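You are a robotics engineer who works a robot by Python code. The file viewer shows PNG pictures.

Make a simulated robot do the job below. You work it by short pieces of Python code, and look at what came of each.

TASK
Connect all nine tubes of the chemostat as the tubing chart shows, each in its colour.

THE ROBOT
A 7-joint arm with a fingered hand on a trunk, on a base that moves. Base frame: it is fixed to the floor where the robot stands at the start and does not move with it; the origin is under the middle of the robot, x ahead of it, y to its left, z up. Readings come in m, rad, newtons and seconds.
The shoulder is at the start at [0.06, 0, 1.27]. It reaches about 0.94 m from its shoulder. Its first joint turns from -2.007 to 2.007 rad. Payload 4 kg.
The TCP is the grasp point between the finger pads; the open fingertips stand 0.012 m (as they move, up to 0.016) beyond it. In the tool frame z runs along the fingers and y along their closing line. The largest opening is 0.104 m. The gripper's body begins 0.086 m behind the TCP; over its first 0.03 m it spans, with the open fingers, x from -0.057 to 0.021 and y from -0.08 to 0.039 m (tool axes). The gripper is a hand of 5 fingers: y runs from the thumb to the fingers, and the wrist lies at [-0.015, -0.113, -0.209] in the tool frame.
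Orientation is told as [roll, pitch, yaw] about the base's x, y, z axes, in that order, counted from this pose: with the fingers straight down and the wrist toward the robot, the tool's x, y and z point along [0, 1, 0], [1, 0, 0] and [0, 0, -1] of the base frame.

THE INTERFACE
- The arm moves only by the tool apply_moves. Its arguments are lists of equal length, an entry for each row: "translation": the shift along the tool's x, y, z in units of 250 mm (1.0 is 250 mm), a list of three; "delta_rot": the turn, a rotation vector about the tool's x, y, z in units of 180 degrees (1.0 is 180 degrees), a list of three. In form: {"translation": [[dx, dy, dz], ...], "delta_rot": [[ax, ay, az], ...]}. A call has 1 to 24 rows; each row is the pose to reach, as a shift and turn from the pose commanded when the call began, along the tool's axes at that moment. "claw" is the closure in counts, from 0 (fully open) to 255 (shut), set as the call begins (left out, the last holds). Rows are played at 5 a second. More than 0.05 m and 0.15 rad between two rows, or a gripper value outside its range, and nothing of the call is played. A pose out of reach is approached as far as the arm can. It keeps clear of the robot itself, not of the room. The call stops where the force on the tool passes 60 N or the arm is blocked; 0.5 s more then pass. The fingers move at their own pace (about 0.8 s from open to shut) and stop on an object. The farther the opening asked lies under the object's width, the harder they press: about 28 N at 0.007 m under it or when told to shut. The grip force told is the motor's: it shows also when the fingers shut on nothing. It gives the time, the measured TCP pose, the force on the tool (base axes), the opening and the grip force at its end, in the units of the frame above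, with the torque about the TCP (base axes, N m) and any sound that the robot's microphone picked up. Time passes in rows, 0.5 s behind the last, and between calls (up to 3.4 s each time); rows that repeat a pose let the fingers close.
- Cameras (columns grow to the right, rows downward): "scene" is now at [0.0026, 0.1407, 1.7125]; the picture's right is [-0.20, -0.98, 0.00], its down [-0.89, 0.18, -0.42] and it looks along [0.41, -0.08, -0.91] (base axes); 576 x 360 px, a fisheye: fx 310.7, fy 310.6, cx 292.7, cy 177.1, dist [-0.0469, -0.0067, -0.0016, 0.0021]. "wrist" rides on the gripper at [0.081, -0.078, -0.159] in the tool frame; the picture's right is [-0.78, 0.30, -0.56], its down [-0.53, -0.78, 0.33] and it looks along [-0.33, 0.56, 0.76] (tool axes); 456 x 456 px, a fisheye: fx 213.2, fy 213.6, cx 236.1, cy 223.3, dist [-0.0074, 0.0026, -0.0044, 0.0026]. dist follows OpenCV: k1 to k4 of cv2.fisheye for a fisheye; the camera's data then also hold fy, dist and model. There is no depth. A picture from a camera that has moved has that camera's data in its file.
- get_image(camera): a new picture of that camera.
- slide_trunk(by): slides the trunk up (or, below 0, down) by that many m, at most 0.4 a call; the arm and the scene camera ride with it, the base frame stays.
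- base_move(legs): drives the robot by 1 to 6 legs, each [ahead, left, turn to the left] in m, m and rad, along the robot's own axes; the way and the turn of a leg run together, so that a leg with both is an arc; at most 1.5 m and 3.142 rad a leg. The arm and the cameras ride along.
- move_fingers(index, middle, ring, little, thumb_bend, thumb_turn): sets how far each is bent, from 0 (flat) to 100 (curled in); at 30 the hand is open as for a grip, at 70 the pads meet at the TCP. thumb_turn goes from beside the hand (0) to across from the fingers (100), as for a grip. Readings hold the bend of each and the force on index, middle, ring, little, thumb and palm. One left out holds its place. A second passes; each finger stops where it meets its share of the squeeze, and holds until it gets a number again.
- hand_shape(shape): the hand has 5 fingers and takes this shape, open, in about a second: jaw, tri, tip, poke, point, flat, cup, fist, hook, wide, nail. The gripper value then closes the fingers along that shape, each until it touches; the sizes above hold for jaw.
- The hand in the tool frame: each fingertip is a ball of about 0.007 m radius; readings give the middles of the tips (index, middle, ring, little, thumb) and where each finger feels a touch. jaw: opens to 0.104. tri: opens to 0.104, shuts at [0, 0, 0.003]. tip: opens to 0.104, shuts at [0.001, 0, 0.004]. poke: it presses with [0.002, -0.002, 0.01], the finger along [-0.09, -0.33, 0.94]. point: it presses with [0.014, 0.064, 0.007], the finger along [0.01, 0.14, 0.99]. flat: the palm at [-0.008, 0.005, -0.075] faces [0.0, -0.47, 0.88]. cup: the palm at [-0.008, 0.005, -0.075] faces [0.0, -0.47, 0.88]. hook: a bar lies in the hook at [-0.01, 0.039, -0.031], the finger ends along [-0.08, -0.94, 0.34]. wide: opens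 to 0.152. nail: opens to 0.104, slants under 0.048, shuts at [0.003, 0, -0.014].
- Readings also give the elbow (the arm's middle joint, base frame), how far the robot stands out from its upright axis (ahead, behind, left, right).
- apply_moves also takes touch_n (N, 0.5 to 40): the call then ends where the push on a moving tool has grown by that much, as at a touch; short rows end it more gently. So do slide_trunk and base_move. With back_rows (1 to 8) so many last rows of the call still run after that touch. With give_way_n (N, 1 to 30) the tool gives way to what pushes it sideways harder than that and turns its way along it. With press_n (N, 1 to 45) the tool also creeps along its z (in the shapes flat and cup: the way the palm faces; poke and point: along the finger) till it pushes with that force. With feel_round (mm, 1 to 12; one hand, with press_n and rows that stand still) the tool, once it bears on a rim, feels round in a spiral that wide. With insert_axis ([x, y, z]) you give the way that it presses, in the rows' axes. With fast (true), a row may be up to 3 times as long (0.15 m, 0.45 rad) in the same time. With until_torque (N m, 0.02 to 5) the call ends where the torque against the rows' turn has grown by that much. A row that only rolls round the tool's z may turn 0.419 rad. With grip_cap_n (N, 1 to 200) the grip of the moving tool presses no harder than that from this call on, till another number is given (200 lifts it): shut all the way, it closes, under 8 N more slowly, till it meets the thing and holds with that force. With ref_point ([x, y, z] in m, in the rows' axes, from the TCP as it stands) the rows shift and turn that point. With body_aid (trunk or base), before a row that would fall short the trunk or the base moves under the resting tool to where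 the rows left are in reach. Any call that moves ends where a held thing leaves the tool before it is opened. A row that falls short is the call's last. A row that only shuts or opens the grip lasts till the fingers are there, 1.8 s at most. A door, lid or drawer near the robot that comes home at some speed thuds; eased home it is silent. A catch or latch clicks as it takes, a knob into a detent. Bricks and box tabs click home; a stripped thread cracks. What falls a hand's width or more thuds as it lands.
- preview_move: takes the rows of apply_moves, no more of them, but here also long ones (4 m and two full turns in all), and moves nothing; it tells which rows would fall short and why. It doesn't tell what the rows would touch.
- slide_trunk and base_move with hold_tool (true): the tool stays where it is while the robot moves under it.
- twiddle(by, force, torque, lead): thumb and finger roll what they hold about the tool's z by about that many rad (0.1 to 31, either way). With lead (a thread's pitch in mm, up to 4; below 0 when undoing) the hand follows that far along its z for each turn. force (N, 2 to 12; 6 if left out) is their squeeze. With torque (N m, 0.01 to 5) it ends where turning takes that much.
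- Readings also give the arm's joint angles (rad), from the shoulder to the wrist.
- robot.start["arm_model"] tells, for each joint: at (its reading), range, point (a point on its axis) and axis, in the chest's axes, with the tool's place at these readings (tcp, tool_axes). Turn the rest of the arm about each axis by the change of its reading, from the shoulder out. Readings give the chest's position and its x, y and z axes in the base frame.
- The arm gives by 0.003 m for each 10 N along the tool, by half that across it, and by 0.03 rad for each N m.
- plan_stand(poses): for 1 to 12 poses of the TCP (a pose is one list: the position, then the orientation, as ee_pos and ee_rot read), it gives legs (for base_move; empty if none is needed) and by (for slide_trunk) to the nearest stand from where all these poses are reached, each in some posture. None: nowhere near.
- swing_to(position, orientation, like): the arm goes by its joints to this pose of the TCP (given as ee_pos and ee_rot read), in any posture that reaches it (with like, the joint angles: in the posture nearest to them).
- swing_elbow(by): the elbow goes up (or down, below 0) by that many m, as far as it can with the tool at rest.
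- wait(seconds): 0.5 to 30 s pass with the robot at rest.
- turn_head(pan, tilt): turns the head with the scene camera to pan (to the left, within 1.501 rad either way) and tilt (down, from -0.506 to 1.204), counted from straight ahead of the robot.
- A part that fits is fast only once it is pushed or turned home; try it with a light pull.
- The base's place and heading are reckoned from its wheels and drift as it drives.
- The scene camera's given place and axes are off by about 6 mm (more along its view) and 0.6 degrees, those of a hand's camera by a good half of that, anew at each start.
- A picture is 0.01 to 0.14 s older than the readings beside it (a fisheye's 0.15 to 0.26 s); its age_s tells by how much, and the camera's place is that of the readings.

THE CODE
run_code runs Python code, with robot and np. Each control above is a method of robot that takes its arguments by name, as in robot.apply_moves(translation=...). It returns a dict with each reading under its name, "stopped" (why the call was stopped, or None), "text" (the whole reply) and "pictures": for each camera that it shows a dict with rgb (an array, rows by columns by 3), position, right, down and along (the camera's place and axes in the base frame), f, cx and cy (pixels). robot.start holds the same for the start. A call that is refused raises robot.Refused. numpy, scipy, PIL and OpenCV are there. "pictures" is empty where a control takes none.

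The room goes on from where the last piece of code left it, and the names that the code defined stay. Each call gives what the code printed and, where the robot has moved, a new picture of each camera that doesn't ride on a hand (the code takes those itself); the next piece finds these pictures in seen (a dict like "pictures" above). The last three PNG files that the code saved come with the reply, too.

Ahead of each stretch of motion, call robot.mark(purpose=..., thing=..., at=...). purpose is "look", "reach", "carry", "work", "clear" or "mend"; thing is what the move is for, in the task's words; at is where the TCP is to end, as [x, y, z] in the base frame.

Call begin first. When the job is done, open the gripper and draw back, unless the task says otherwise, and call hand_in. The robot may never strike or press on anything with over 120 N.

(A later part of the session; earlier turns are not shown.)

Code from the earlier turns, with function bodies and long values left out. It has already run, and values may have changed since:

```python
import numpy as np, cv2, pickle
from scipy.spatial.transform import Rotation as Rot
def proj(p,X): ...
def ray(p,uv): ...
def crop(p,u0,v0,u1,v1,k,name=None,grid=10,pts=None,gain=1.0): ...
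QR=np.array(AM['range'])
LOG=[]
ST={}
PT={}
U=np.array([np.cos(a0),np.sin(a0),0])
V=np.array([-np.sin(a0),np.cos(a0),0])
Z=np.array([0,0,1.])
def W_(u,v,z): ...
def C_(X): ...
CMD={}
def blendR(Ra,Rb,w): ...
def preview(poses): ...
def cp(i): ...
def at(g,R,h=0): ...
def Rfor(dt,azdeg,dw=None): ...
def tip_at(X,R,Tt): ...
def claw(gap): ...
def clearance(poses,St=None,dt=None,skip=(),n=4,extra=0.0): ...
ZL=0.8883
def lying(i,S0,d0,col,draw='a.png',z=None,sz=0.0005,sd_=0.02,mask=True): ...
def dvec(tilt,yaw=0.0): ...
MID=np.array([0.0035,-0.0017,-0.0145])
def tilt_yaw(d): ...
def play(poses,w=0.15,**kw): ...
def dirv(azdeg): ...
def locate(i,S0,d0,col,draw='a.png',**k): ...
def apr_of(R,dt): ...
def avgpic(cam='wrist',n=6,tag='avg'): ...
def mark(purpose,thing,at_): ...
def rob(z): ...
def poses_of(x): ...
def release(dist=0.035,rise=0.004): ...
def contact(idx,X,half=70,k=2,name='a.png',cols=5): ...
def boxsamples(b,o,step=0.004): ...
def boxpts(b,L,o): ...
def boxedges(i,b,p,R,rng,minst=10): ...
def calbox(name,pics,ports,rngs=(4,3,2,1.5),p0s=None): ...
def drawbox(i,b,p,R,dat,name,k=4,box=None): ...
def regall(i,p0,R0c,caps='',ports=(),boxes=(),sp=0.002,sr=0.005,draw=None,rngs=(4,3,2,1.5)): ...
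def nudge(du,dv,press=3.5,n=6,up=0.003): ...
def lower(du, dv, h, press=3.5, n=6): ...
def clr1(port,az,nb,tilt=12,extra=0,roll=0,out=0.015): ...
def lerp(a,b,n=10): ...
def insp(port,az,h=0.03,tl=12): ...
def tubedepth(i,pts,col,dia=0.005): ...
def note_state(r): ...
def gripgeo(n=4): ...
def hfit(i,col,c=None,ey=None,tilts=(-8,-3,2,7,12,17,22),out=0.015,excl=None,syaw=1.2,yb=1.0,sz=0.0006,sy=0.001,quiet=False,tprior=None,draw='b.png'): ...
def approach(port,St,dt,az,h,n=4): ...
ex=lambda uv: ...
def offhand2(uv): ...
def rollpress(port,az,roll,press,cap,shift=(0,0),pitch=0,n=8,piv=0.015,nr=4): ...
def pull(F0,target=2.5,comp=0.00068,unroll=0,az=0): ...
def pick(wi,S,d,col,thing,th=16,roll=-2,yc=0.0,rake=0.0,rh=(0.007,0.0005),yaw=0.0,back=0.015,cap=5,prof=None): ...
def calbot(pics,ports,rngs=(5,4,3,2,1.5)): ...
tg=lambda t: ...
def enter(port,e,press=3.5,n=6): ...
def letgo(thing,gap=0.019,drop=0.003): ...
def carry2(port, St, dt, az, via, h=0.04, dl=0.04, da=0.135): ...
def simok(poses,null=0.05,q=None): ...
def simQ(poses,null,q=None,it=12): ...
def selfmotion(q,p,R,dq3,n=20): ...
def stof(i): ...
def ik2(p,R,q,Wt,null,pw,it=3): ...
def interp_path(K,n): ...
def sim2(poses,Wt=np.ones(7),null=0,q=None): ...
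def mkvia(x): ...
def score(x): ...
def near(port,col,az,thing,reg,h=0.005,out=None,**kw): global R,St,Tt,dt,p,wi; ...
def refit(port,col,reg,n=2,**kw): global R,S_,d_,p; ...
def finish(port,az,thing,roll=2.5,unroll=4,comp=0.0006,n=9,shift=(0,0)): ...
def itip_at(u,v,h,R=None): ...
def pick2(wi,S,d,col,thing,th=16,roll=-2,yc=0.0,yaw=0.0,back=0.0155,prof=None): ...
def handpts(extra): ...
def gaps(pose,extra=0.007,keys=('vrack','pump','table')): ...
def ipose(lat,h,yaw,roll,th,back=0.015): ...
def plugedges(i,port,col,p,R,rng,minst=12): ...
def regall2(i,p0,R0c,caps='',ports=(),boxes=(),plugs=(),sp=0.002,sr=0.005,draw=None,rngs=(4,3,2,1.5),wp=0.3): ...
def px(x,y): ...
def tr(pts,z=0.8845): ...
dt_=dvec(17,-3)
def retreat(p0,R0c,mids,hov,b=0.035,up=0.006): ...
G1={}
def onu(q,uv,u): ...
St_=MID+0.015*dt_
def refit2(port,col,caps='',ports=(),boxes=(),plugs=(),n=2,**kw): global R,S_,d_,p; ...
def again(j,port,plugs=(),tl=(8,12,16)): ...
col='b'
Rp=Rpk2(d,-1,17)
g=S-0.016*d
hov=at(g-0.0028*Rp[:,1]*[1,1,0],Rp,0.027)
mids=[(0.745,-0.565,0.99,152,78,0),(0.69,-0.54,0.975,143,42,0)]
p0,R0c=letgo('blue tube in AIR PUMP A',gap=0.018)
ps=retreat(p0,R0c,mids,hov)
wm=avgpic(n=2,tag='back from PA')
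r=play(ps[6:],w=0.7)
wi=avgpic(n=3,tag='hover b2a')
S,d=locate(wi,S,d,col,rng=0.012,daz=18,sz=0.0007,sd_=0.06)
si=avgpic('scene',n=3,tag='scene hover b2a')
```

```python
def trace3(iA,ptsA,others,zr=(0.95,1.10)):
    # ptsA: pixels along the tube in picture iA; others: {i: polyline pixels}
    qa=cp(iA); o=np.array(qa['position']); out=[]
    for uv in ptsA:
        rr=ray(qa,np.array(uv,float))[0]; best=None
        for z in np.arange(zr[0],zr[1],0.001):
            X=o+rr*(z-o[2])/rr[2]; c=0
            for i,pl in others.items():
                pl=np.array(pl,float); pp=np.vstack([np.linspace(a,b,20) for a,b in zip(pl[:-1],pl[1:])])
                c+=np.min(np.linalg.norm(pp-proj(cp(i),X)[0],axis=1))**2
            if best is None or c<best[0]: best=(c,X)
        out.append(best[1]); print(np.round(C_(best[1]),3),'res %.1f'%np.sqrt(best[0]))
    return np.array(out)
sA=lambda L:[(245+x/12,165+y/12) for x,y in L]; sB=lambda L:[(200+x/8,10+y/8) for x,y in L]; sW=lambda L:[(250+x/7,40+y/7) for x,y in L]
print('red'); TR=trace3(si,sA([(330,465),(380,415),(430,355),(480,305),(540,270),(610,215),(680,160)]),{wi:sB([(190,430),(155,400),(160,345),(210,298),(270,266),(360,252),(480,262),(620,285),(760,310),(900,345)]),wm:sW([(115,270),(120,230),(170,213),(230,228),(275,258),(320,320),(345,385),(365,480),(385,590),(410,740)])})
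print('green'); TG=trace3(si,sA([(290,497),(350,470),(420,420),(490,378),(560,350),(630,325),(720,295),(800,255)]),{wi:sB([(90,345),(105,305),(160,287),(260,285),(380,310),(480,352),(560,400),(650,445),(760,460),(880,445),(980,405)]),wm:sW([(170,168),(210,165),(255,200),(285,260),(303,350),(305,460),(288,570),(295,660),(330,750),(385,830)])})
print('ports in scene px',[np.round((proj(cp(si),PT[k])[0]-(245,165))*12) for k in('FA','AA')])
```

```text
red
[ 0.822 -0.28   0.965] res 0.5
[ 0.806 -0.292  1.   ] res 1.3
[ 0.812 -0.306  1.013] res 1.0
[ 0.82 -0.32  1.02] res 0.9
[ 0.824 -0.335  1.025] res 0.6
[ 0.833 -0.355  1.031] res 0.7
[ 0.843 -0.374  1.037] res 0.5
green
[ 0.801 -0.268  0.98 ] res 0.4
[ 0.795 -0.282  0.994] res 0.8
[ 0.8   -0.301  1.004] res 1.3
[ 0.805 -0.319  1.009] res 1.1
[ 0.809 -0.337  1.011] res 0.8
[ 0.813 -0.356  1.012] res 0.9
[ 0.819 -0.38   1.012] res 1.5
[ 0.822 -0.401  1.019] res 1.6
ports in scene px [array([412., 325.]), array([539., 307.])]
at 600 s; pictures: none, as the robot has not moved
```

```python
S1,d1=lying(wm,S,d*[1,1,0],'b',draw='b.png',sz=0.0004,sd_=0.03)
S2,d2=lying(wi,S,d,'b',draw='a.png',sz=0.0002,sd_=0.02)
for nm,(u_,v_) in (('y2a',(0.5909,-0.4377)),('y2b',(0.5506,-0.44))):
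    G1[nm]=locate(wi,W_(u_,v_,ZL),dirv(90),'y',rng=0.008,daz=12,sz=0.0007,sd_=0.06,draw=None)
for az in (-10,-18,-25): print(az,end=' '); clearance([insp('AA',az,-0.012)],n=5)
```

```text
lying S [ 0.6626 -0.517   0.8876] az 127.1 el -0.7 cost 0.69
lying S [ 0.6627 -0.5184  0.8879] az 126.3 el -1.4 cost 0.34
search score 1.50
lying S [ 0.5912 -0.4397  0.8869] az 92.7 el -4.0 cost 0.27
search score 1.49
lying S [ 0.5511 -0.4418  0.8872] az 93.6 el -2.9 cost 0.20
-10 clearance: ['plug FB/tprox row0 5mm', 'vA/itip row0 8mm', 'vB/tprox row0 10mm', 'plug AB/tprox row0 33mm', 'chart/itip row0 56mm']
-18 clearance: ['vA/itip row0 8mm', 'plug FB/tprox row0 10mm', 'vB/tprox row0 11mm', 'plug AB/tprox row0 37mm', 'chart/itip row0 54mm']
-25 clearance: ['vA/itip row0 8mm', 'vB/tprox row0 12mm', 'plug FB/tprox row0 14mm', 'plug AB/tprox row0 41mm', 'chart/idip row0 52mm']
at 600 s; pictures: b.png, a.png
```

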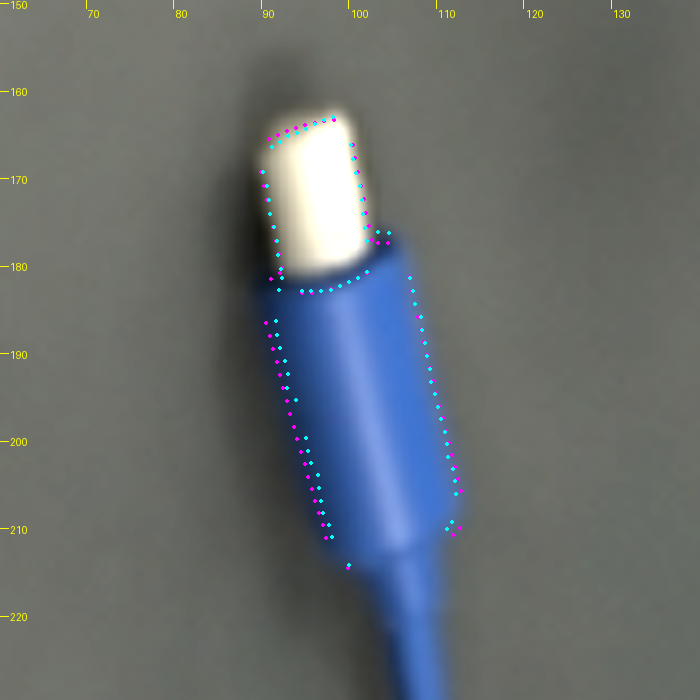

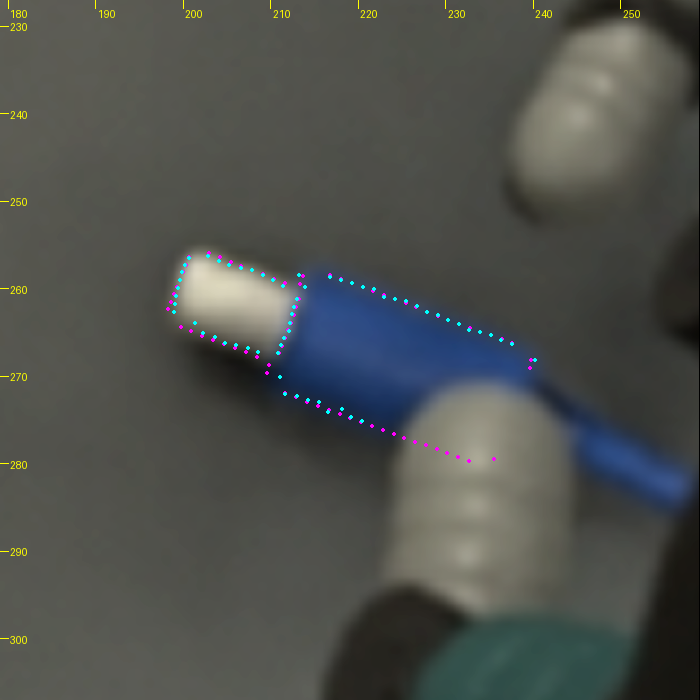

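```python
S=S2.copy(); d=dirv(126.3)
res=pick(wi,S,d,'b','blue tube',th=17,roll=-1,yc=-0.0025,rake=0.0,back=0.016)
if res: wi,St,dt=res; print(np.round(St*1000,1),tilt_yaw(dt))
```

```text
t 602.8 uvz [ 0.67   -0.53    0.8739] F(uvz) [0.1 0.4 2.5] w 0.0184 g 0.1 ff [0.0, 0.0, 0.1, 0.0, 1.7, 0.1] q [ 0.45  1.18 -0.37  1.54 -1.81 -1.12  0.96] stop stopped in row 10: the force on the tool changed by as much as was asked; the commanded pose now lies on the row's line, as far along as the tool got ['touch: [-, -, -, -, [-0.0023, -0.0194, -0.0074]]', "stopped in row 10: the force on the tool changed by as much as was asked; the commanded pose now lies on the row's line, as far along as the tool got"]
pinch centre off goal mm [ 0.1  0.6 -0.3] [None, None, None, None, [-0.0023, -0.0194, -0.0074]]
t 604.9 uvz [ 0.6704 -0.53    0.872 ] F(uvz) [-0.2 -0.5  3.9] w 0.0092 g 5.3 ff [4.6, 0.1, 0.0, 0.0, 7.0, 0.0] q [ 0.45  1.19 -0.37  1.54 -1.81 -1.12  0.96] stop None ['mean force: [-0.12, -0.3, 2.49]', 'touch: [[0.003, 0.0057, -0.0134], -, -, -, [0.0006, -0.0112, -0.013]]']
[0.0045, 0.0111, -0.0137] [0.0036, -0.0132, -0.0157] [[0.003, 0.0057, -0.0134], None, None, None, [0.0006, -0.0112, -0.013]]
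contact middle [  1.8  -2.8 -13.2]
  start 17: tilt 18.3 yaw -2.6 out 15.7 tip [28.3 -2.8 -4.1] prior [ 2.4 -0.8 -0.1 -0.2] score 0.65
  start 21: tilt 18.4 yaw -2.5 out 15.7 tip [28.3 -2.7 -4. ] prior [ 2.4 -0.8  0.  -0.2] score 0.67
best tilt 18.3 yaw -2.6 tip [28.3 -2.8 -4.1] score 0.65
[16.9 -2.2 -7.8] (np.float64(18.317972724887635), np.float64(-2.623627380882951))
at 605 s; pictures: scene, b.png
```

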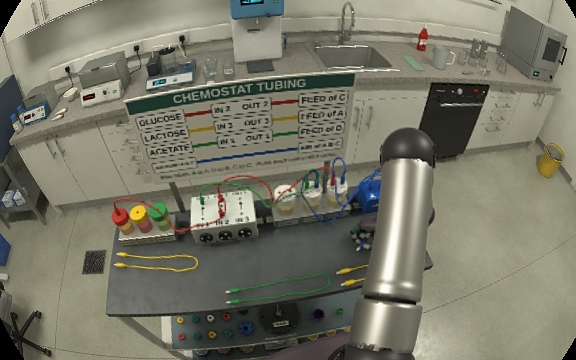

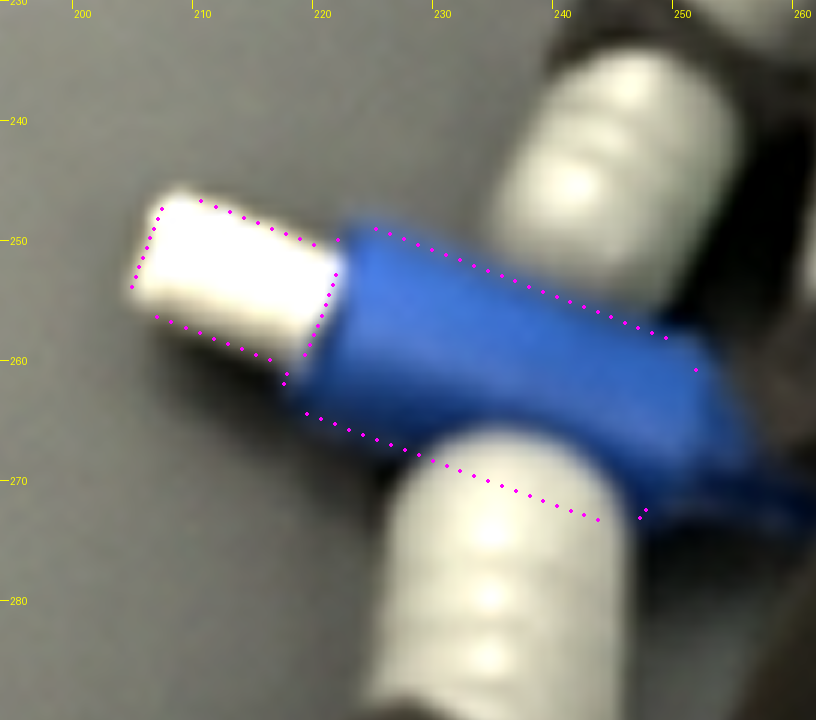

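```python
AZ=-22; print(np.round(apr_of(CMD['R'],dt_),1))
via=[(0.05,0.671,-0.532,0.90,129,1,2),(0.2,0.69,-0.555,1.04,128,0,22),(0.38,0.72,-0.535,1.21,124,2,50),(0.52,0.725,-0.46,1.30,122,15,58),(0.68,0.74,-0.36,1.26,133,50,35),(0.86,0.805,-0.33,1.14,152,84,5)]
def carry3(port,az,via,h,off=(0,0),**k):
    P0=PT[port].copy(); PT[port]=P0+off[0]*U+off[1]*V
    try: return carry2(port,St_,dt_,az,via,h=h,**k)
    finally: PT[port]=P0
poses=carry3('AA',AZ,via,0.04,off=(0.006,0),dl=0.046,da=0.14)
print(len(poses)); clearance(poses,St_,dt_,n=5); Q,e=sim2(poses); print(np.round(Q[::2],2),e)
for j,(p_,R_) in enumerate(poses): print(j,np.round(C_(p_+R_@MID),3), np.round(apr_of(R_,dt_),0))
```

```text
[129.3   0.1   1.9]
start [129.3   0.1   1.9] end mismatch 0.0 0.0
25
clearance: ['table/plug row0 11mm', 'plug FB/tprox row24 30mm', 'vA/plugtip row24 40mm', 'chart/idip row24 43mm', 'plug AB/tprox row24 49mm']
[[ 0.45  1.19 -0.37  1.54 -1.81 -1.12  0.96]
 [ 0.44  1.08 -0.39  1.59 -1.83 -1.14  0.98]
 [ 0.56  0.97 -0.37  1.57 -1.84 -1.36  0.98]
 [ 0.66  0.87 -0.31  1.57 -1.76 -1.55  0.99]
 [ 0.72  0.78 -0.22  1.6  -1.62 -1.67  0.98]
 [ 0.71  0.61 -0.17  1.7  -1.51 -1.69  0.96]
 [ 0.61  0.41 -0.14  1.85 -1.47 -1.57  0.78]
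 [ 0.49  0.28 -0.14  1.93 -1.55 -1.35  0.63]
 [ 0.37  0.17 -0.1   2.02 -1.58 -1.06  0.48]
 [ 0.26  0.14 -0.04  2.1  -1.45 -0.77  0.19]
 [ 0.15  0.25  0.01  2.18 -0.86 -0.62 -0.53]
 [ 0.    0.58 -0.04  2.14 -0.36 -0.92 -1.13]
 [ 0.01  0.79 -0.06  2.02 -0.35 -1.07 -1.19]] 1.549412280576405e-11
0 [ 0.669 -0.533  0.901] [129.   1.   2.]
1 [ 0.671 -0.536  0.93 ] [129.   1.   3.]
2 [ 0.675 -0.546  0.973] [129.   1.   8.]
3 [ 0.68  -0.555  1.016] [128.   0.  16.]
4 [ 0.686 -0.56   1.059] [128.   0.  23.]
5 [ 0.692 -0.559  1.102] [127.   0.  30.]
6 [ 0.7   -0.555  1.143] [126.   1.  38.]
7 [ 0.706 -0.549  1.185] [125.   1.  45.]
8 [ 0.71  -0.54   1.227] [124.   2.  51.]
9 [ 0.711 -0.519  1.266] [123.   5.  55.]
10 [ 0.712 -0.488  1.298] [122.  11.  57.]
11 [ 0.714 -0.453  1.306] [122.  18.  57.]
12 [ 0.716 -0.427  1.301] [124.  25.  54.]
13 [ 0.719 -0.406  1.294] [126.  32.  49.]
14 [ 0.721 -0.386  1.286] [128.  38.  44.]
15 [ 0.724 -0.37   1.276] [131.  45.  39.]
16 [ 0.729 -0.358  1.264] [134.  52.  33.]
17 [ 0.736 -0.349  1.247] [137.  59.  28.]
18 [ 0.747 -0.341  1.225] [141.  66.  22.]
19 [ 0.76  -0.333  1.199] [145.  73.  15.]
20 [ 0.778 -0.327  1.165] [149.  80.   8.]
21 [ 0.801 -0.326  1.126] [154.  86.   3.]
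22 [ 0.819 -0.329  1.097] [156.  89.   1.]
23 [ 0.831 -0.333  1.079] [158.  90.   0.]
24 [ 0.837 -0.336  1.07 ] [-21.  90. 179.]
at 605 s; pictures: none, as the robot has not moved
```

```python
poses=carry3('AA',AZ,via,0.04,off=(0.006,0),dl=0.048,da=0.145); print(len(poses))
pv=preview(poses[:24])
```

```text
start [129.3   0.1   1.9] end mismatch 0.0 0.0
24
24 rows; every row is in reach
fingertips at the last pose, as now bent (base frame): [[0.905, 0.011, 1.072], [0.869, -0.003, 1.095], [0.866, -0.006, 1.113], [0.865, -0.008, 1.125], [0.903, -0.013, 1.072]]
at 605 s; pictures: scene
```

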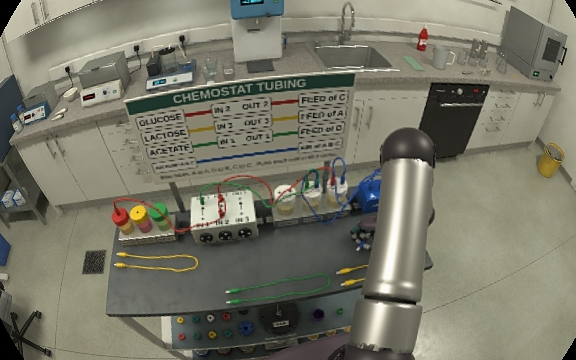

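```python
mark('carry','blue tube to AIR of column A',insp('AA',AZ,-0.012)[0])
r=play(poses[:10],claw=255,grip_cap_n=14,w=0.7)
wi=avgpic(n=2,tag='b2a high'); crop(cp(wi),0,0,456,456,2,'w.png',gain=1.1)
si=avgpic('scene',n=2,tag='scene b2a high'); crop(cp(si),280,60,460,260,5,'a.png',grid=20,gain=1.1)
```

```text
t 607.5 uvz [ 0.72   -0.5018  1.2737] F(uvz) [ 0.5 -0.5 -0.2] w 0.0069 g 6.1 ff [6.2, 0.1, 0.0, 0.1, 6.2, 0.0] q [ 0.69  0.56 -0.19  1.74 -1.49 -1.7   0.94] stop None ['touch: [[0.0036, 0.0052, -0.0134], -, -, -, [0.0031, -0.0076, -0.0138]]']
   err mm [-2.8 -2.4 -0.5] mrad [3.5 0.  1.2]
at 610 s; pictures: scene, w.png, a.png
```

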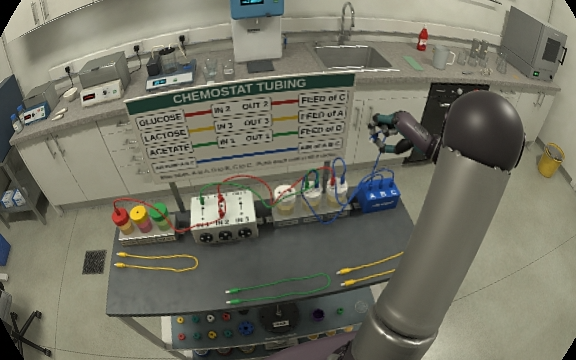

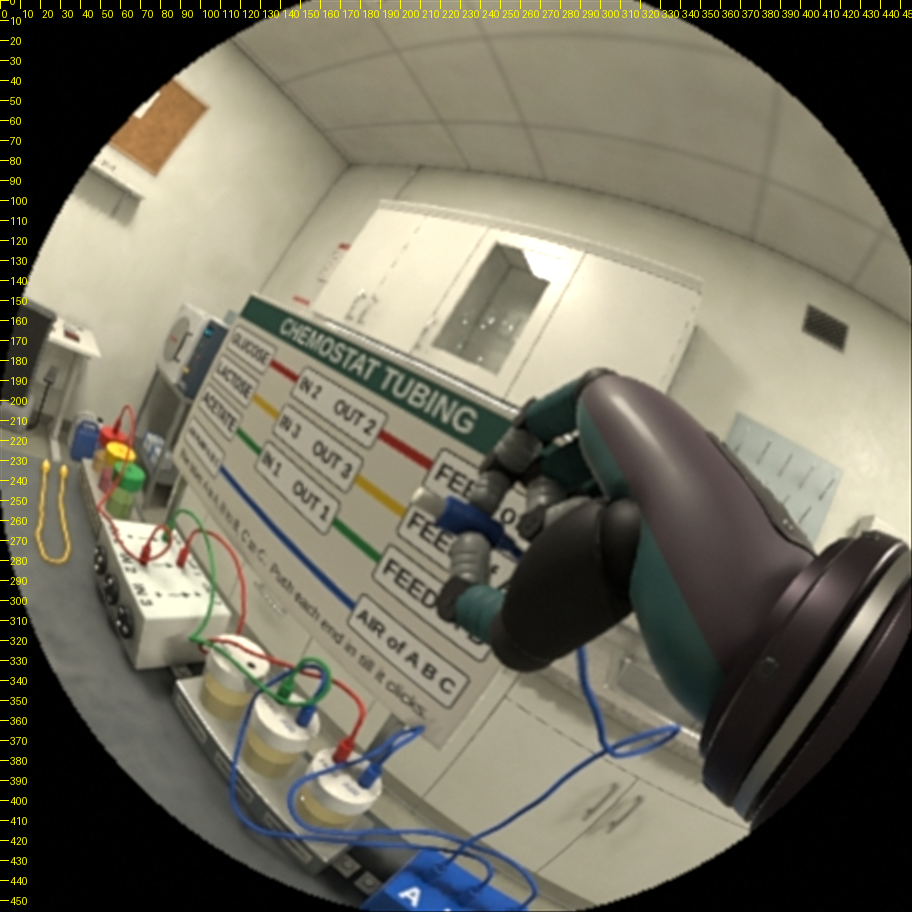

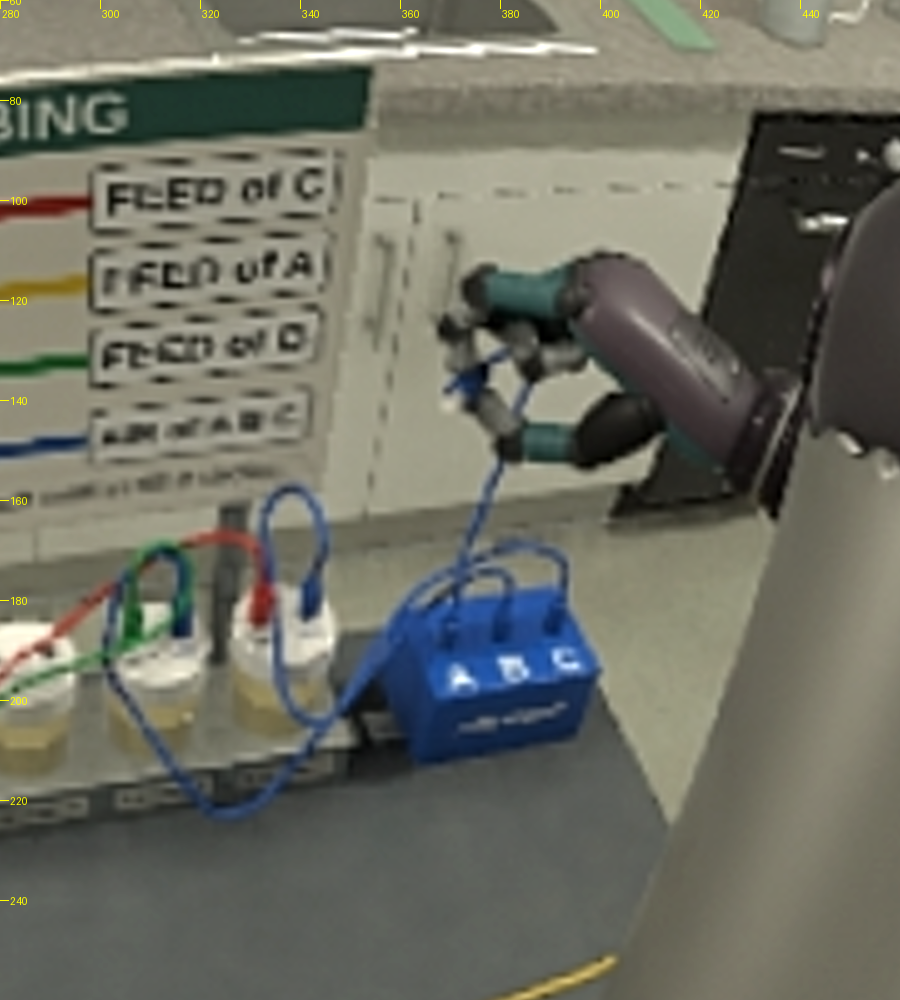

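```python
print(np.round(apr_of(CMD['R'],dt_),1),C_(CMD['p']))
via=[(0.22,0.725,-0.44,1.275,124,20,54),(0.48,0.745,-0.365,1.235,134,50,35),(0.78,0.805,-0.332,1.135,152,84,5)]
poses=carry3('AA',AZ,via,0.04,off=(0.006,0),dl=0.045,da=0.14)
print(len(poses)); clearance(poses,St_,dt_,n=4); Q,e=sim2(poses); print(np.round(Q[::3],2),e); pv=preview(poses)
r=play(poses,claw=255,grip_cap_n=13,w=0.7)
wi=avgpic(n=4,tag='over AA'); crop(cp(wi),0,0,456,456,2,'w.png')
St,dt=hfit(wi,'b',*gripgeo(2),tilts=(2,10,18,26))
p,R=regall2(wi,CMD['p'],CMD['R'],'ABC',(),[],[('FB','g')],draw='a.png'); print('tip-port',C_(p+R@(St+0.012*dt)-PT['AA'])*1000,C_(R@dt))
```

```text
[122.6   7.3  56. ] [ 0.7208 -0.5011  1.2738]
start [122.6   7.3  56. ] end mismatch 0.0 0.0
15
clearance: ['plug FB/tprox row14 30mm', 'vA/plugtip row14 40mm', 'chart/idip row14 43mm', 'plug AB/tprox row14 49mm']
[[ 0.69  0.56 -0.19  1.74 -1.49 -1.7   0.94]
 [ 0.55  0.4  -0.18  1.89 -1.51 -1.51  0.7 ]
 [ 0.35  0.25 -0.15  2.01 -1.55 -1.13  0.43]
 [ 0.19  0.23 -0.07  2.13 -1.23 -0.72 -0.12]
 [-0.03  0.58 -0.09  2.14 -0.37 -0.93 -1.09]
 [-0.02  0.83 -0.1   1.99 -0.36 -1.08 -1.16]] 1.5841548398790716e-11
15 rows; every row is in reach
fingertips at the last pose, as now bent (base frame): [[0.908, 0.012, 1.072], [0.867, 0.0, 1.096], [0.866, -0.003, 1.114], [0.864, -0.006, 1.127], [0.905, -0.011, 1.072]]
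t 615.5 uvz [ 0.8545 -0.3387  1.073 ] F(uvz) [-0.4  0.5 -0.4] w 0.0071 g 5.5 ff [5.9, 0.1, 0.0, 0.1, 6.1, 0.0] q [-0.02  0.82 -0.1   1.99 -0.35 -1.08 -1.16] stop None ['touch: [[0.003, 0.005, -0.0136], -, -, -, [0.0025, -0.0085, -0.0139]]']
   err mm [2.8 1.9 3.7] mrad [ 1.6  0.  -6.2]
  start 2: tilt -14.2 yaw 2.2 out 16.4 tip [ 30.6  -1.7 -19.8] prior [-0.1  0.2  1.8  0. ] score 1.06
  start 10: tilt -16.4 yaw 1.0 out 18.8 tip [ 32.7  -2.2 -21.5] prior [-0.1  0.4  0.6  0. ] score 1.37
  start 18: tilt 17.4 yaw -1.7 out 16.5 tip [30.1 -5.6 -4.3] prior [-2.1  0.4 -0.3  0. ] score 1.78
  start 26: tilt 16.0 yaw -1.7 out 16.6 tip [30.4 -5.6 -5. ] prior [-2.1  0.3 -0.4  0. ] score 1.76
best tilt -14.2 yaw 2.2 tip [ 30.6  -1.7 -19.8] score 1.06
regall2 shift [ 2.7  0.8 -2.4] mrad [-8.6 -3.4 -5.2] sd [0.28 0.11 0.14] cost 0.83 n 138 {}
tip-port [-0.6726  8.3962 42.6626] [-0.4377  0.2764 -0.8556]
at 618 s; pictures: scene, w.png, b.png, a.png
```

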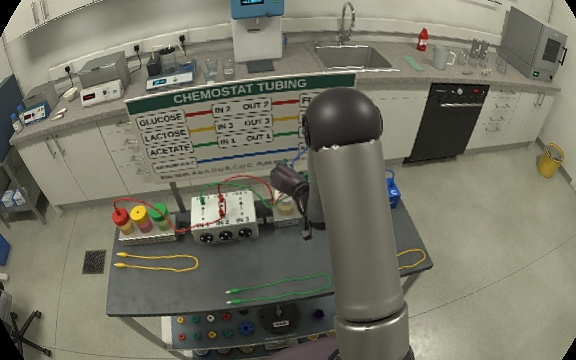

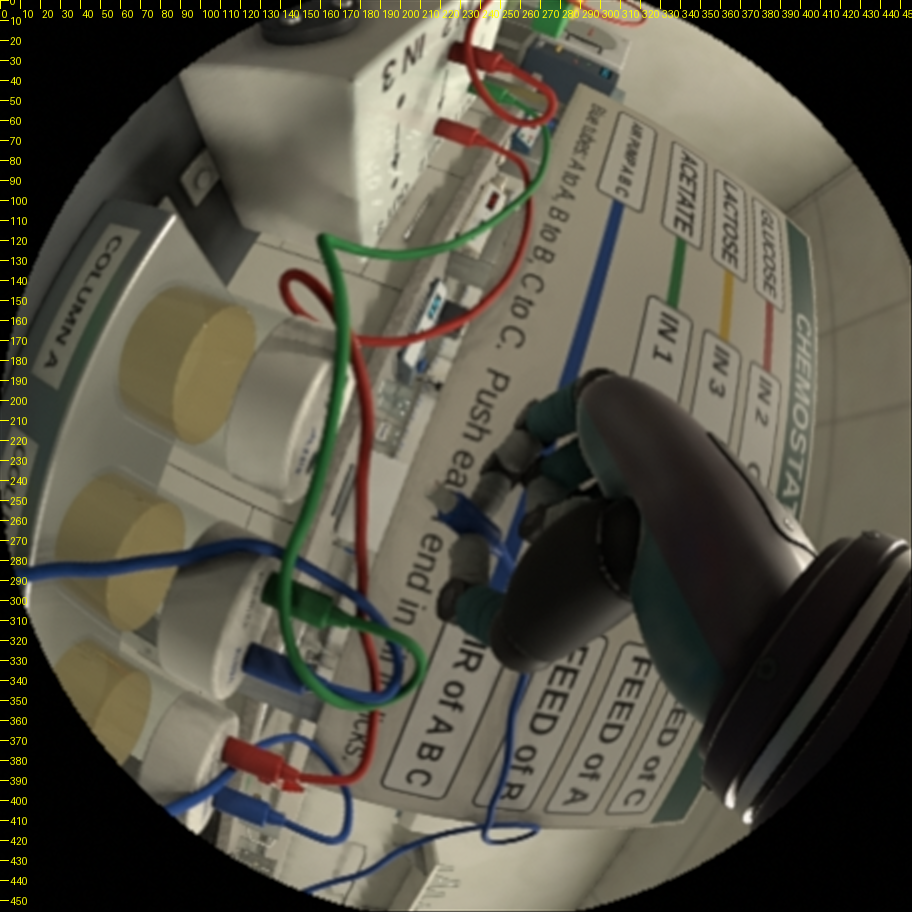

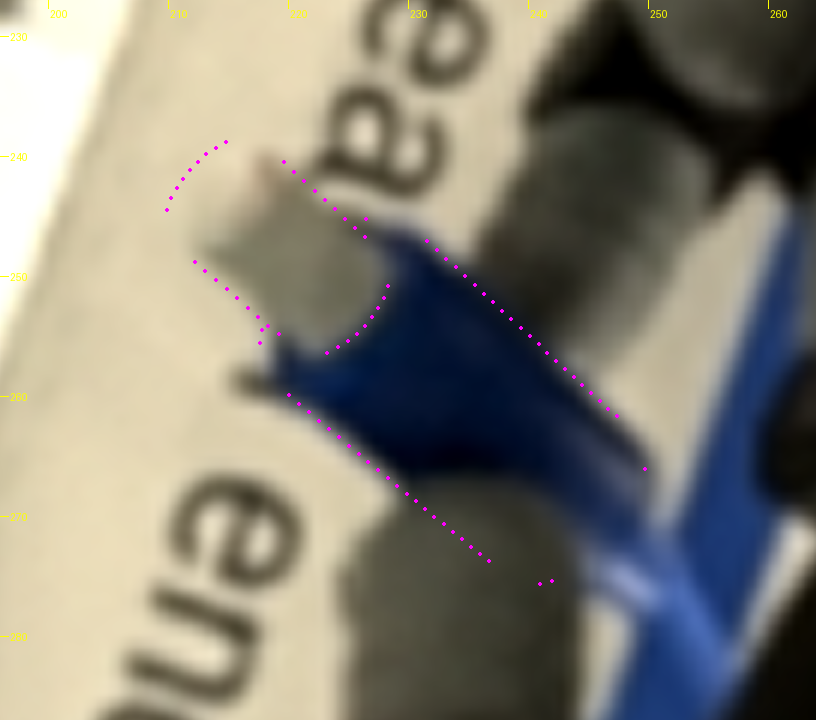

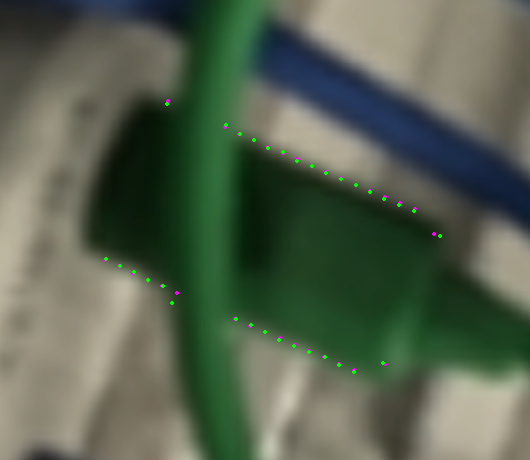

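```python
St,dt=hfit(wi,'b',*gripgeo(2),tilts=(-15,-22,-30,-38),out=0.014,syaw=2.5)
print('tip-port',C_(p+R@(St+0.012*dt)-PT['AA'])*1000,C_(R@dt))
print(ST['fingertips'],ST.get('finger bends'),[k for k in ST])
crop(cp(wi),200,330,330,456,7,'a.png',grid=10,gain=1.1)
```

```text
start -15: tilt -10.9 yaw 4.8 out 15.5 tip [ 30.   -0.6 -18.2] prior [-0.3  0.   1.9  0. ] score 0.98
  start -22: tilt -21.7 yaw -1.4 out 14.1 tip [ 27.3  -3.5 -22.6] prior [-0.2  0.1 -0.8  0. ] score 1.11
  start -30: tilt -26.2 yaw 1.4 out 13.7 tip [ 26.   -1.8 -24.5] prior [ 0.2 -0.4  0.3  0. ] score 1.48
  start -38: tilt -19.0 yaw 0.3 out 12.6 tip [ 26.3  -2.7 -21. ] prior [-0.2  0.  -0.   0. ] score 1.10
best tilt -10.9 yaw 4.8 tip [ 30.   -0.6 -18.2] score 0.98
tip-port [ 1.3393  8.6414 42.7795] [-0.3725  0.2974 -0.8791]
[[0.004, 0.0099, -0.0142], [-0.0076, -0.0026, -0.0589], [-0.0251, -0.0041, -0.0656], [-0.0366, -0.0059, -0.0712], [0.0031, -0.0145, -0.0144]] None ['stopped', 'time', 'ee_pos', 'ee_rot', 'contact_force', 'torque', 'width', 'grasp_force', 'shape', 'bend', 'finger forces', 'fingertips', 'joint angles', 'elbow', 'trunk travel left (down, up)', 'robot x, y, heading', 'stands out', 'chest position', 'chest axes', 'head pan, tilt', 'arm_model', "joints allow a turn about the tool's z of", 'touch', 'stopped in row 14', 'mean force', 'stopped in row 17', 'stopped in row 10', 'stopped in row 13', 'stopped in row 1', 'stopped in row 6', 'stopped in row 8', 'stopped in row 11', 'stopped in row 4', 'stopped in row 7', 'stopped in row 5', 'stopped in row 9', 'the tool went since the first touch', 'stopped in row 12', 'stopped in row 3']
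at 618 s; pictures: b.png, a.png
```

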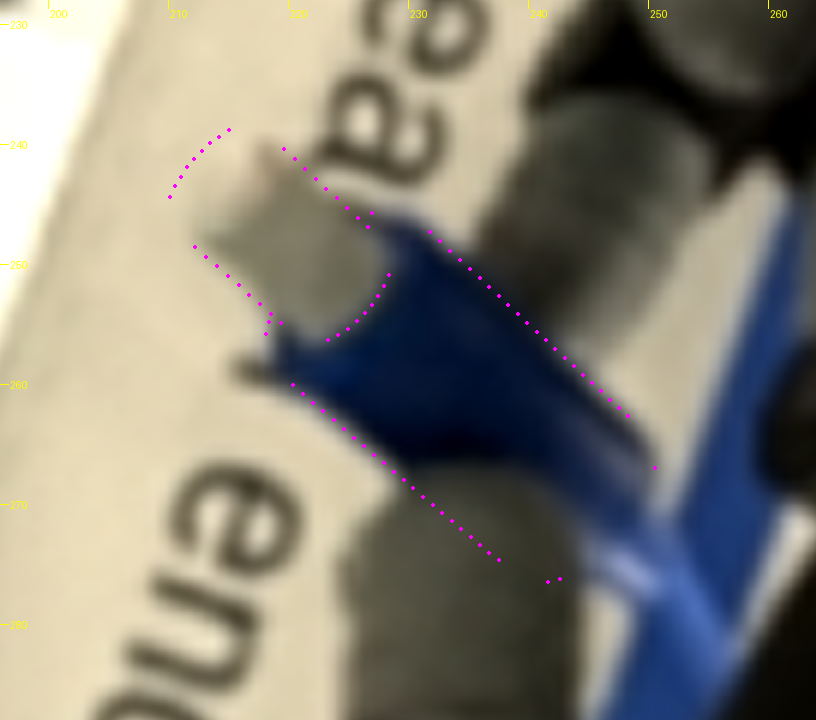

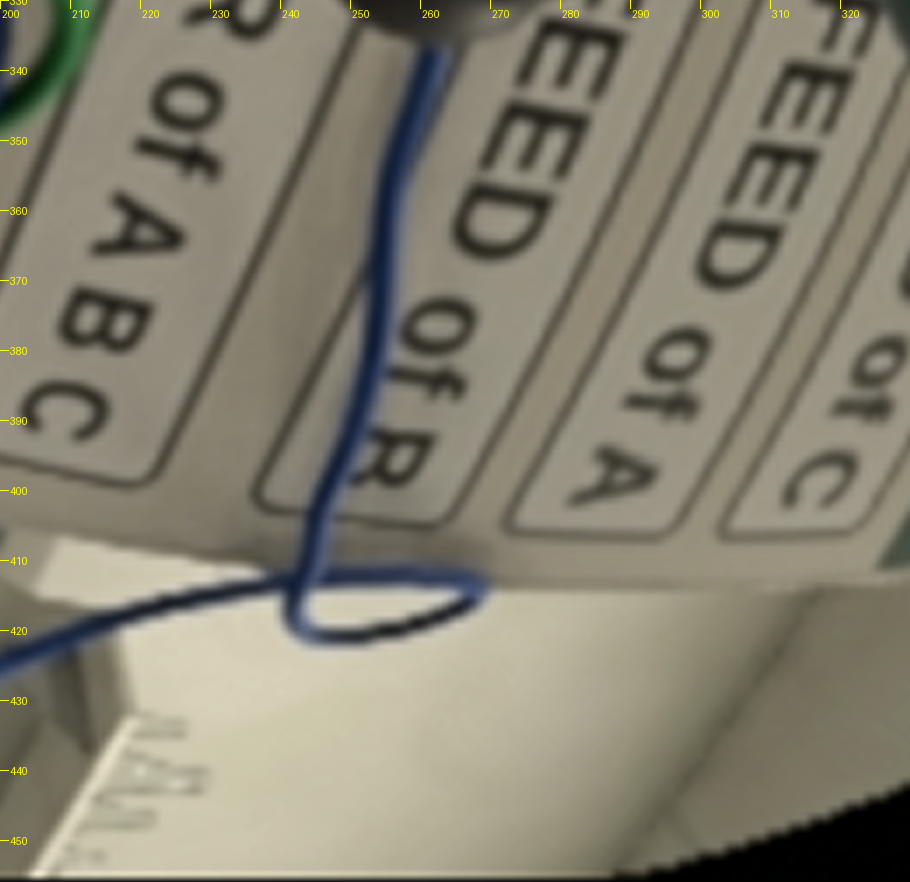

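```python
for j,l in enumerate(LOG):
    st=l['st']
    if l.get('cam')=='wrist' and 0.003<st.get('width',0)<0.0125: print(j,l.get('tag'),st['time'],'w',st['width'],'g',st['grasp_force'])
print(claw(0.0035),claw(0.007),claw(0.018))
for tl in (-14,-8,-2):
    for h in (0.004,-0.003,-0.012):
        print(tl,h,end=' '); clearance([insp('AA',AZ,h,tl)],n=4)
```

```text
14 closed b3a 19.5 w 0.0036 g 27.5
16 lift b3a 20.8 w 0.0033 g 28.0
18 held b3a 21.4 w 0.0033 g 27.8
26 down g2a 33.9 w 0.0119 g 0.1
30 closed g2a 36.9 w 0.0105 g 3.2
32 lift g2a 38.4 w 0.0108 g 2.8
34 held g2a 40.4 w 0.0108 g 2.7
36 firm g2a 41.1 w 0.0077 g 5.5
38 firm2 g2a 43.1 w 0.0076 g 5.3
54 lift r2a 60.2 w 0.004 g 16.8
60 parted r2a 64.8 w 0.0107 g 0.0
64 closed r2a 69.0 w 0.0054 g 17.5
66 lift r2a 70.3 w 0.0053 g 17.7
68 held r2a 72.3 w 0.0053 g 17.7
70 mid r2a 74.5 w 0.0051 g 18.7
74 nail 82.1 w 0.0115 g 0.0
82 closed r2a tri 97.7 w 0.0091 g 8.2
84 firm r2a tri 98.6 w 0.0075 g 20.5
89 closed 110.6 w 0.0094 g 19.5
90 lift 111.8 w 0.0085 g 19.6
91 pitch12 113.0 w 0.0085 g 19.7
92 pitch24 114.3 w 0.0085 g 20.0
93 wait 114.8 w 0.0085 g 19.6
94 wait 115.3 w 0.0085 g 19.9
95 wait 115.8 w 0.0085 g 19.4
96 back 117.3 w 0.0085 g 20.6
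97 twist15 118.4 w 0.0085 g 19.8
98 twist30 119.7 w 0.0084 g 19.8
99 wait 120.2 w 0.0084 g 20.3
101 twist 120.2 w 0.0084 g 20.3
102 held30 126.3 w 0.0084 g 20.5
115 nail shut 139.6 w 0.0082 g 5.3
116 lifted 141.2 w 0.008 g 5.1
117 c1 143.6 w 0.0076 g 4.7
118 c2 150.2 w 0.0082 g 5.0
120 c3 154.5 w 0.0083 g 4.7
122 c3b 154.5 w 0.0083 g 4.7
123 c3c 154.5 w 0.0083 g 4.7
125 over OUT2 159.9 w 0.0084 g 5.1
127 OUT2 up 164.3 w 0.0083 g 4.9
129 OUT2 up b 164.3 w 0.0083 g 4.9
130 avg 164.3 w 0.0083 g 4.9
131 hover OUT2 166.6 w 0.0062 g 11.0
132 OUT2 look 175.0 w 0.0062 g 11.0
133 OUT2 look 175.0 w 0.0062 g 11.0
134 OUT2 hover 176.2 w 0.0053 g 11.2
135 OUT2 hover 176.2 w 0.0053 g 11.2
136 OUT2 press 179.4 w 0.0052 g 11.3
137 OUT2 press2 181.2 w 0.0059 g 17.5
138 OUT2 press3 183.3 w 0.0059 g 24.1
139 OUT2 press3 184.9 w 0.0059 g 23.5
140 OUT2 press4 188.2 w 0.0061 g 24.4
145 r2b shut 203.4 w 0.0095 g 4.8
146 r2b lifted 205.3 w 0.0075 g 13.3
147 hover FC 210.4 w 0.0072 g 13.6
148 FC set 215.9 w 0.0071 g 13.3
149 FC feel 232.3 w 0.0051 g 13.2
150 FC press 235.2 w 0.0051 g 13.2
151 FC home 237.4 w 0.0043 g 28.0
152 FC pulled 239.1 w 0.0037 g 13.2
162 b3 shut 277.6 w 0.009 g 4.9
163 b3 lifted 280.3 w 0.0072 g 13.2
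164 b3 up 291.1 w 0.0071 g 13.0
166 b3 turned 302.7 w 0.0068 g 12.3
168 b3 laid 310.6 w 0.0067 g 12.8
169 hover AC 313.9 w 0.0068 g 13.1
172 AC near 316.0 w 0.0068 g 12.8
173 AC set 318.6 w 0.0067 g 13.1
174 AC home 320.8 w 0.0066 g 23.6
181 b3b shut 349.0 w 0.0093 g 5.1
182 PC high 354.0 w 0.0075 g 5.6
183 PC near 355.6 w 0.0075 g 6.1
184 PC set 357.9 w 0.0075 g 12.8
185 PC set2 360.4 w 0.0077 g 13.4
186 PC lifted 361.3 w 0.0076 g 5.9
188 PC set3 363.4 w 0.0076 g 13.2
189 PC home 365.7 w 0.0073 g 23.9
190 PC home 365.7 w 0.0073 g 23.9
191 PC home2 367.5 w 0.0067 g 27.8
192 PC home2 367.5 w 0.0067 g 27.8
193 PC rolled 369.1 w 0.0064 g 20.0
194 PC home3 371.0 w 0.0065 g 27.1
197 shut red tube, front plug 385.4 w 0.0092 g 4.7
198 x 385.4 w 0.0092 g 4.7
199 IN2 high 390.3 w 0.0065 g 6.2
201 IN2 near 393.2 w 0.0065 g 5.4
202 IN2 near2 393.2 w 0.0065 g 5.4
204 IN2 near3 396.3 w 0.0065 g 6.0
205 IN2 near4 397.6 w 0.0065 g 5.8
206 IN2 set 399.4 w 0.0054 g 13.0
207 IN2 lifted 400.4 w 0.006 g 4.1
208 IN2 set2 402.6 w 0.0053 g 8.7
209 IN2 press 404.2 w 0.0052 g 11.4
210 IN2 home 406.2 w 0.0035 g 22.5
213 shut red tube, other plug 418.6 w 0.0084 g 4.9
214 x 418.6 w 0.0084 g 4.9
216 shut r1a 421.7 w 0.0088 g 4.6
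217 GLU high 426.3 w 0.007 g 13.0
219 GLU near 428.0 w 0.007 g 12.5
221 GLU set 432.3 w 0.0066 g 23.9
224 shut blue tube, front plug 446.2 w 0.0098 g 4.7
225 AB high 454.1 w 0.0064 g 5.7
226 AB near 455.9 w 0.0064 g 5.7
227 AB set 460.4 w 0.0057 g 24.3
230 shut blue tube, other plug 471.9 w 0.0085 g 4.7
231 PB high 477.0 w 0.0064 g 5.3
232 PB near 481.0 w 0.0064 g 6.0
233 PB set 491.7 w 0.0067 g 24.2
236 shut green tube, front plug 503.8 w 0.0094 g 4.7
237 FB high 508.4 w 0.0068 g 12.4
239 FB near 509.6 w 0.0068 g 13.1
240 FB set 511.5 w 0.0068 g 13.0
241 FB press 513.0 w 0.007 g 14.7
242 FB home 516.5 w 0.0063 g 9.3
252 shut g2a 547.3 w 0.0087 g 4.7
253 over OUT1 551.6 w 0.0072 g 13.2
254 OUT1 near 554.5 w 0.007 g 12.6
255 OUT1 in 560.4 w 0.0068 g 9.1
258 shut blue tube 570.5 w 0.009 g 5.1
259 over PA 576.3 w 0.007 g 12.6
261 PA near 584.2 w 0.007 g 13.1
262 PA in 587.5 w 0.007 g 13.5
263 PA ease 589.0 w 0.0068 g 14.1
264 PA home 591.0 w 0.0067 g 23.9
265 PA home2 594.1 w 0.0064 g 9.3
270 shut blue tube 604.9 w 0.0092 g 5.3
271 b2a high 607.5 w 0.0069 g 6.1
273 over AA 615.5 w 0.0071 g 5.5
246 238 211
-14 0.004 clearance: ['vA/imcp row0 10mm', 'table/cam row0 11mm', 'plug FB/tprox row0 13mm', 'vB/tprox row0 23mm']
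-14 -0.003 clearance: ['table/cam row0 4mm', 'vA/iprox row0 5mm', 'plug FB/tprox row0 13mm', 'vB/tprox row0 16mm']
-14 -0.012 clearance: ['table/cam row0 -5mm', 'vA/ipip row0 1mm', 'vB/tprox row0 8mm', 'plug FB/tprox row0 13mm']
-8 0.004 clearance: ['plug FB/tprox row0 13mm', 'vA/imcp row0 15mm', 'vB/tprox row0 24mm', 'table/cam row0 25mm']
-8 -0.003 clearance: ['vA/iprox row0 9mm', 'plug FB/tprox row0 13mm', 'vB/tprox row0 17mm', 'table/cam row0 18mm']
-8 -0.012 clearance: ['vA/ipip row0 3mm', 'vB/tprox row0 9mm', 'table/cam row0 9mm', 'plug FB/tprox row0 13mm']
-2 0.004 clearance: ['plug FB/tprox row0 13mm', 'vA/iprox row0 20mm', 'vB/tprox row0 25mm', 'plug AB/tprox row0 40mm']
-2 -0.003 clearance: ['plug FB/tprox row0 13mm', 'vA/iprox row0 13mm', 'vB/tprox row0 18mm', 'table/cam row0 34mm']
-2 -0.012 clearance: ['vA/ipip row0 6mm', 'vB/tprox row0 10mm', 'plug FB/tprox row0 13mm', 'table/cam row0 25mm']
at 618 s; pictures: none, as the robot has not moved
```

```python
dt=dvec(-14.2,2.2); Tt=np.array([0.0306,-0.0017,-0.0198]); St=Tt-0.012*dt
CMD['p']=p.copy(); CMD['R']=blendR(CMD['R'],R,0.7)
Ri=Rfor(dvec(-9,1.0),AZ); R0c=CMD['R'].copy(); print('turn',np.degrees(Rot.from_matrix(Ri@R0c.T).magnitude()),'plug dir',C_(Ri@dt))
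cur=C_(CMD['p']+R0c@Tt-PT['AA'])*1000; print(cur)
rows=[((1.5,7,41),0.12),((4,4.5,37),0.35),((6.5,2,31),0.6),((7.5,0.5,24),0.82),((7.5,0,17),0.95),((7,0,11),1),((5.5,0,7),1),((2.5,0,5),1),((0.5,0,4.5),1),((0.5,0,4.5),1)]
poses=[tip_at(PT['AA']+1e-3*(o[0]*U+o[1]*V+o[2]*Z),blendR(R0c,Ri,f),Tt) for o,f in rows]
clearance(poses,n=5); preview(poses)
mark('work','blue tube into AIR of column A',insp('AA',AZ,-0.012)[0])
r=play(poses,w=0); wi=avgpic(n=4,tag='AA near'); crop(cp(wi),100,100,340,360,4,'w.png',grid=50,gain=1.1)
refit2('AA','b','ABC',(),[],[('FB','g')],syaw=2.5)
```

```text
turn 26.025214185583298 plug dir [-0.076   0.0536 -0.9957]
[-0.7186  8.3962 42.6934]
clearance: ['plug FB/tprox row5 9mm', 'vA/palm row6 12mm', 'vB/tprox row8 25mm', 'table/cam row8 25mm', 'chart/idip row0 37mm']
10 rows; every row is in reach
fingertips at the last pose, as now bent (base frame): [[0.899, 0.007, 1.036], [0.852, -0.005, 1.041], [0.844, -0.007, 1.057], [0.836, -0.008, 1.068], [0.897, -0.017, 1.037]]
t 624.6 uvz [ 0.8449 -0.3406  1.0421] F(uvz) [-0.2  0.3 -0.3] w 0.0072 g 6.9 ff [6.3, 0.0, 0.0, 0.0, 6.4, 0.0] q [-0.08  1.16 -0.15  1.9  -0.21 -1.64 -1.52] stop None ['touch: [[0.0037, 0.0049, -0.0146], -, -, -, [0.0034, -0.0081, -0.0139]]']
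   err mm [-1.5 -0.8  1.2] mrad [8.5 5.8 0.5]
regall2 shift [-1.8 -0.8 -1.4] mrad [4.8 3.4 0.8] sd [0.32 0.12 0.27] cost 0.71 n 81 {}
[  3.2  -1.7 -14. ] [0.037 0.999 0.008]
  start -18: tilt -17.8 yaw 2.2 out 17.7 tip [ 31.6  -2.9 -22.1] prior [-1.2  0.5  1.2  0. ] score 1.60
  start -14: tilt -25.1 yaw -2.4 out 21.2 tip [ 33.2  -5.4 -27.2] prior [-1.1  0.3 -0.7  0. ] score 1.71
  start -11: tilt -25.0 yaw -2.3 out 21.1 tip [ 33.2  -5.3 -27.1] prior [-1.1  0.4 -0.6  0. ] score 1.71
best tilt -17.8 yaw 2.2 tip [ 31.6  -2.9 -22.1] score 1.60
tip-port [-3.9379 -1.0492  1.863 ] [-0.1371  0.0829 -0.9871]
at 625 s; pictures: scene, w.png, a.png, b.png
```

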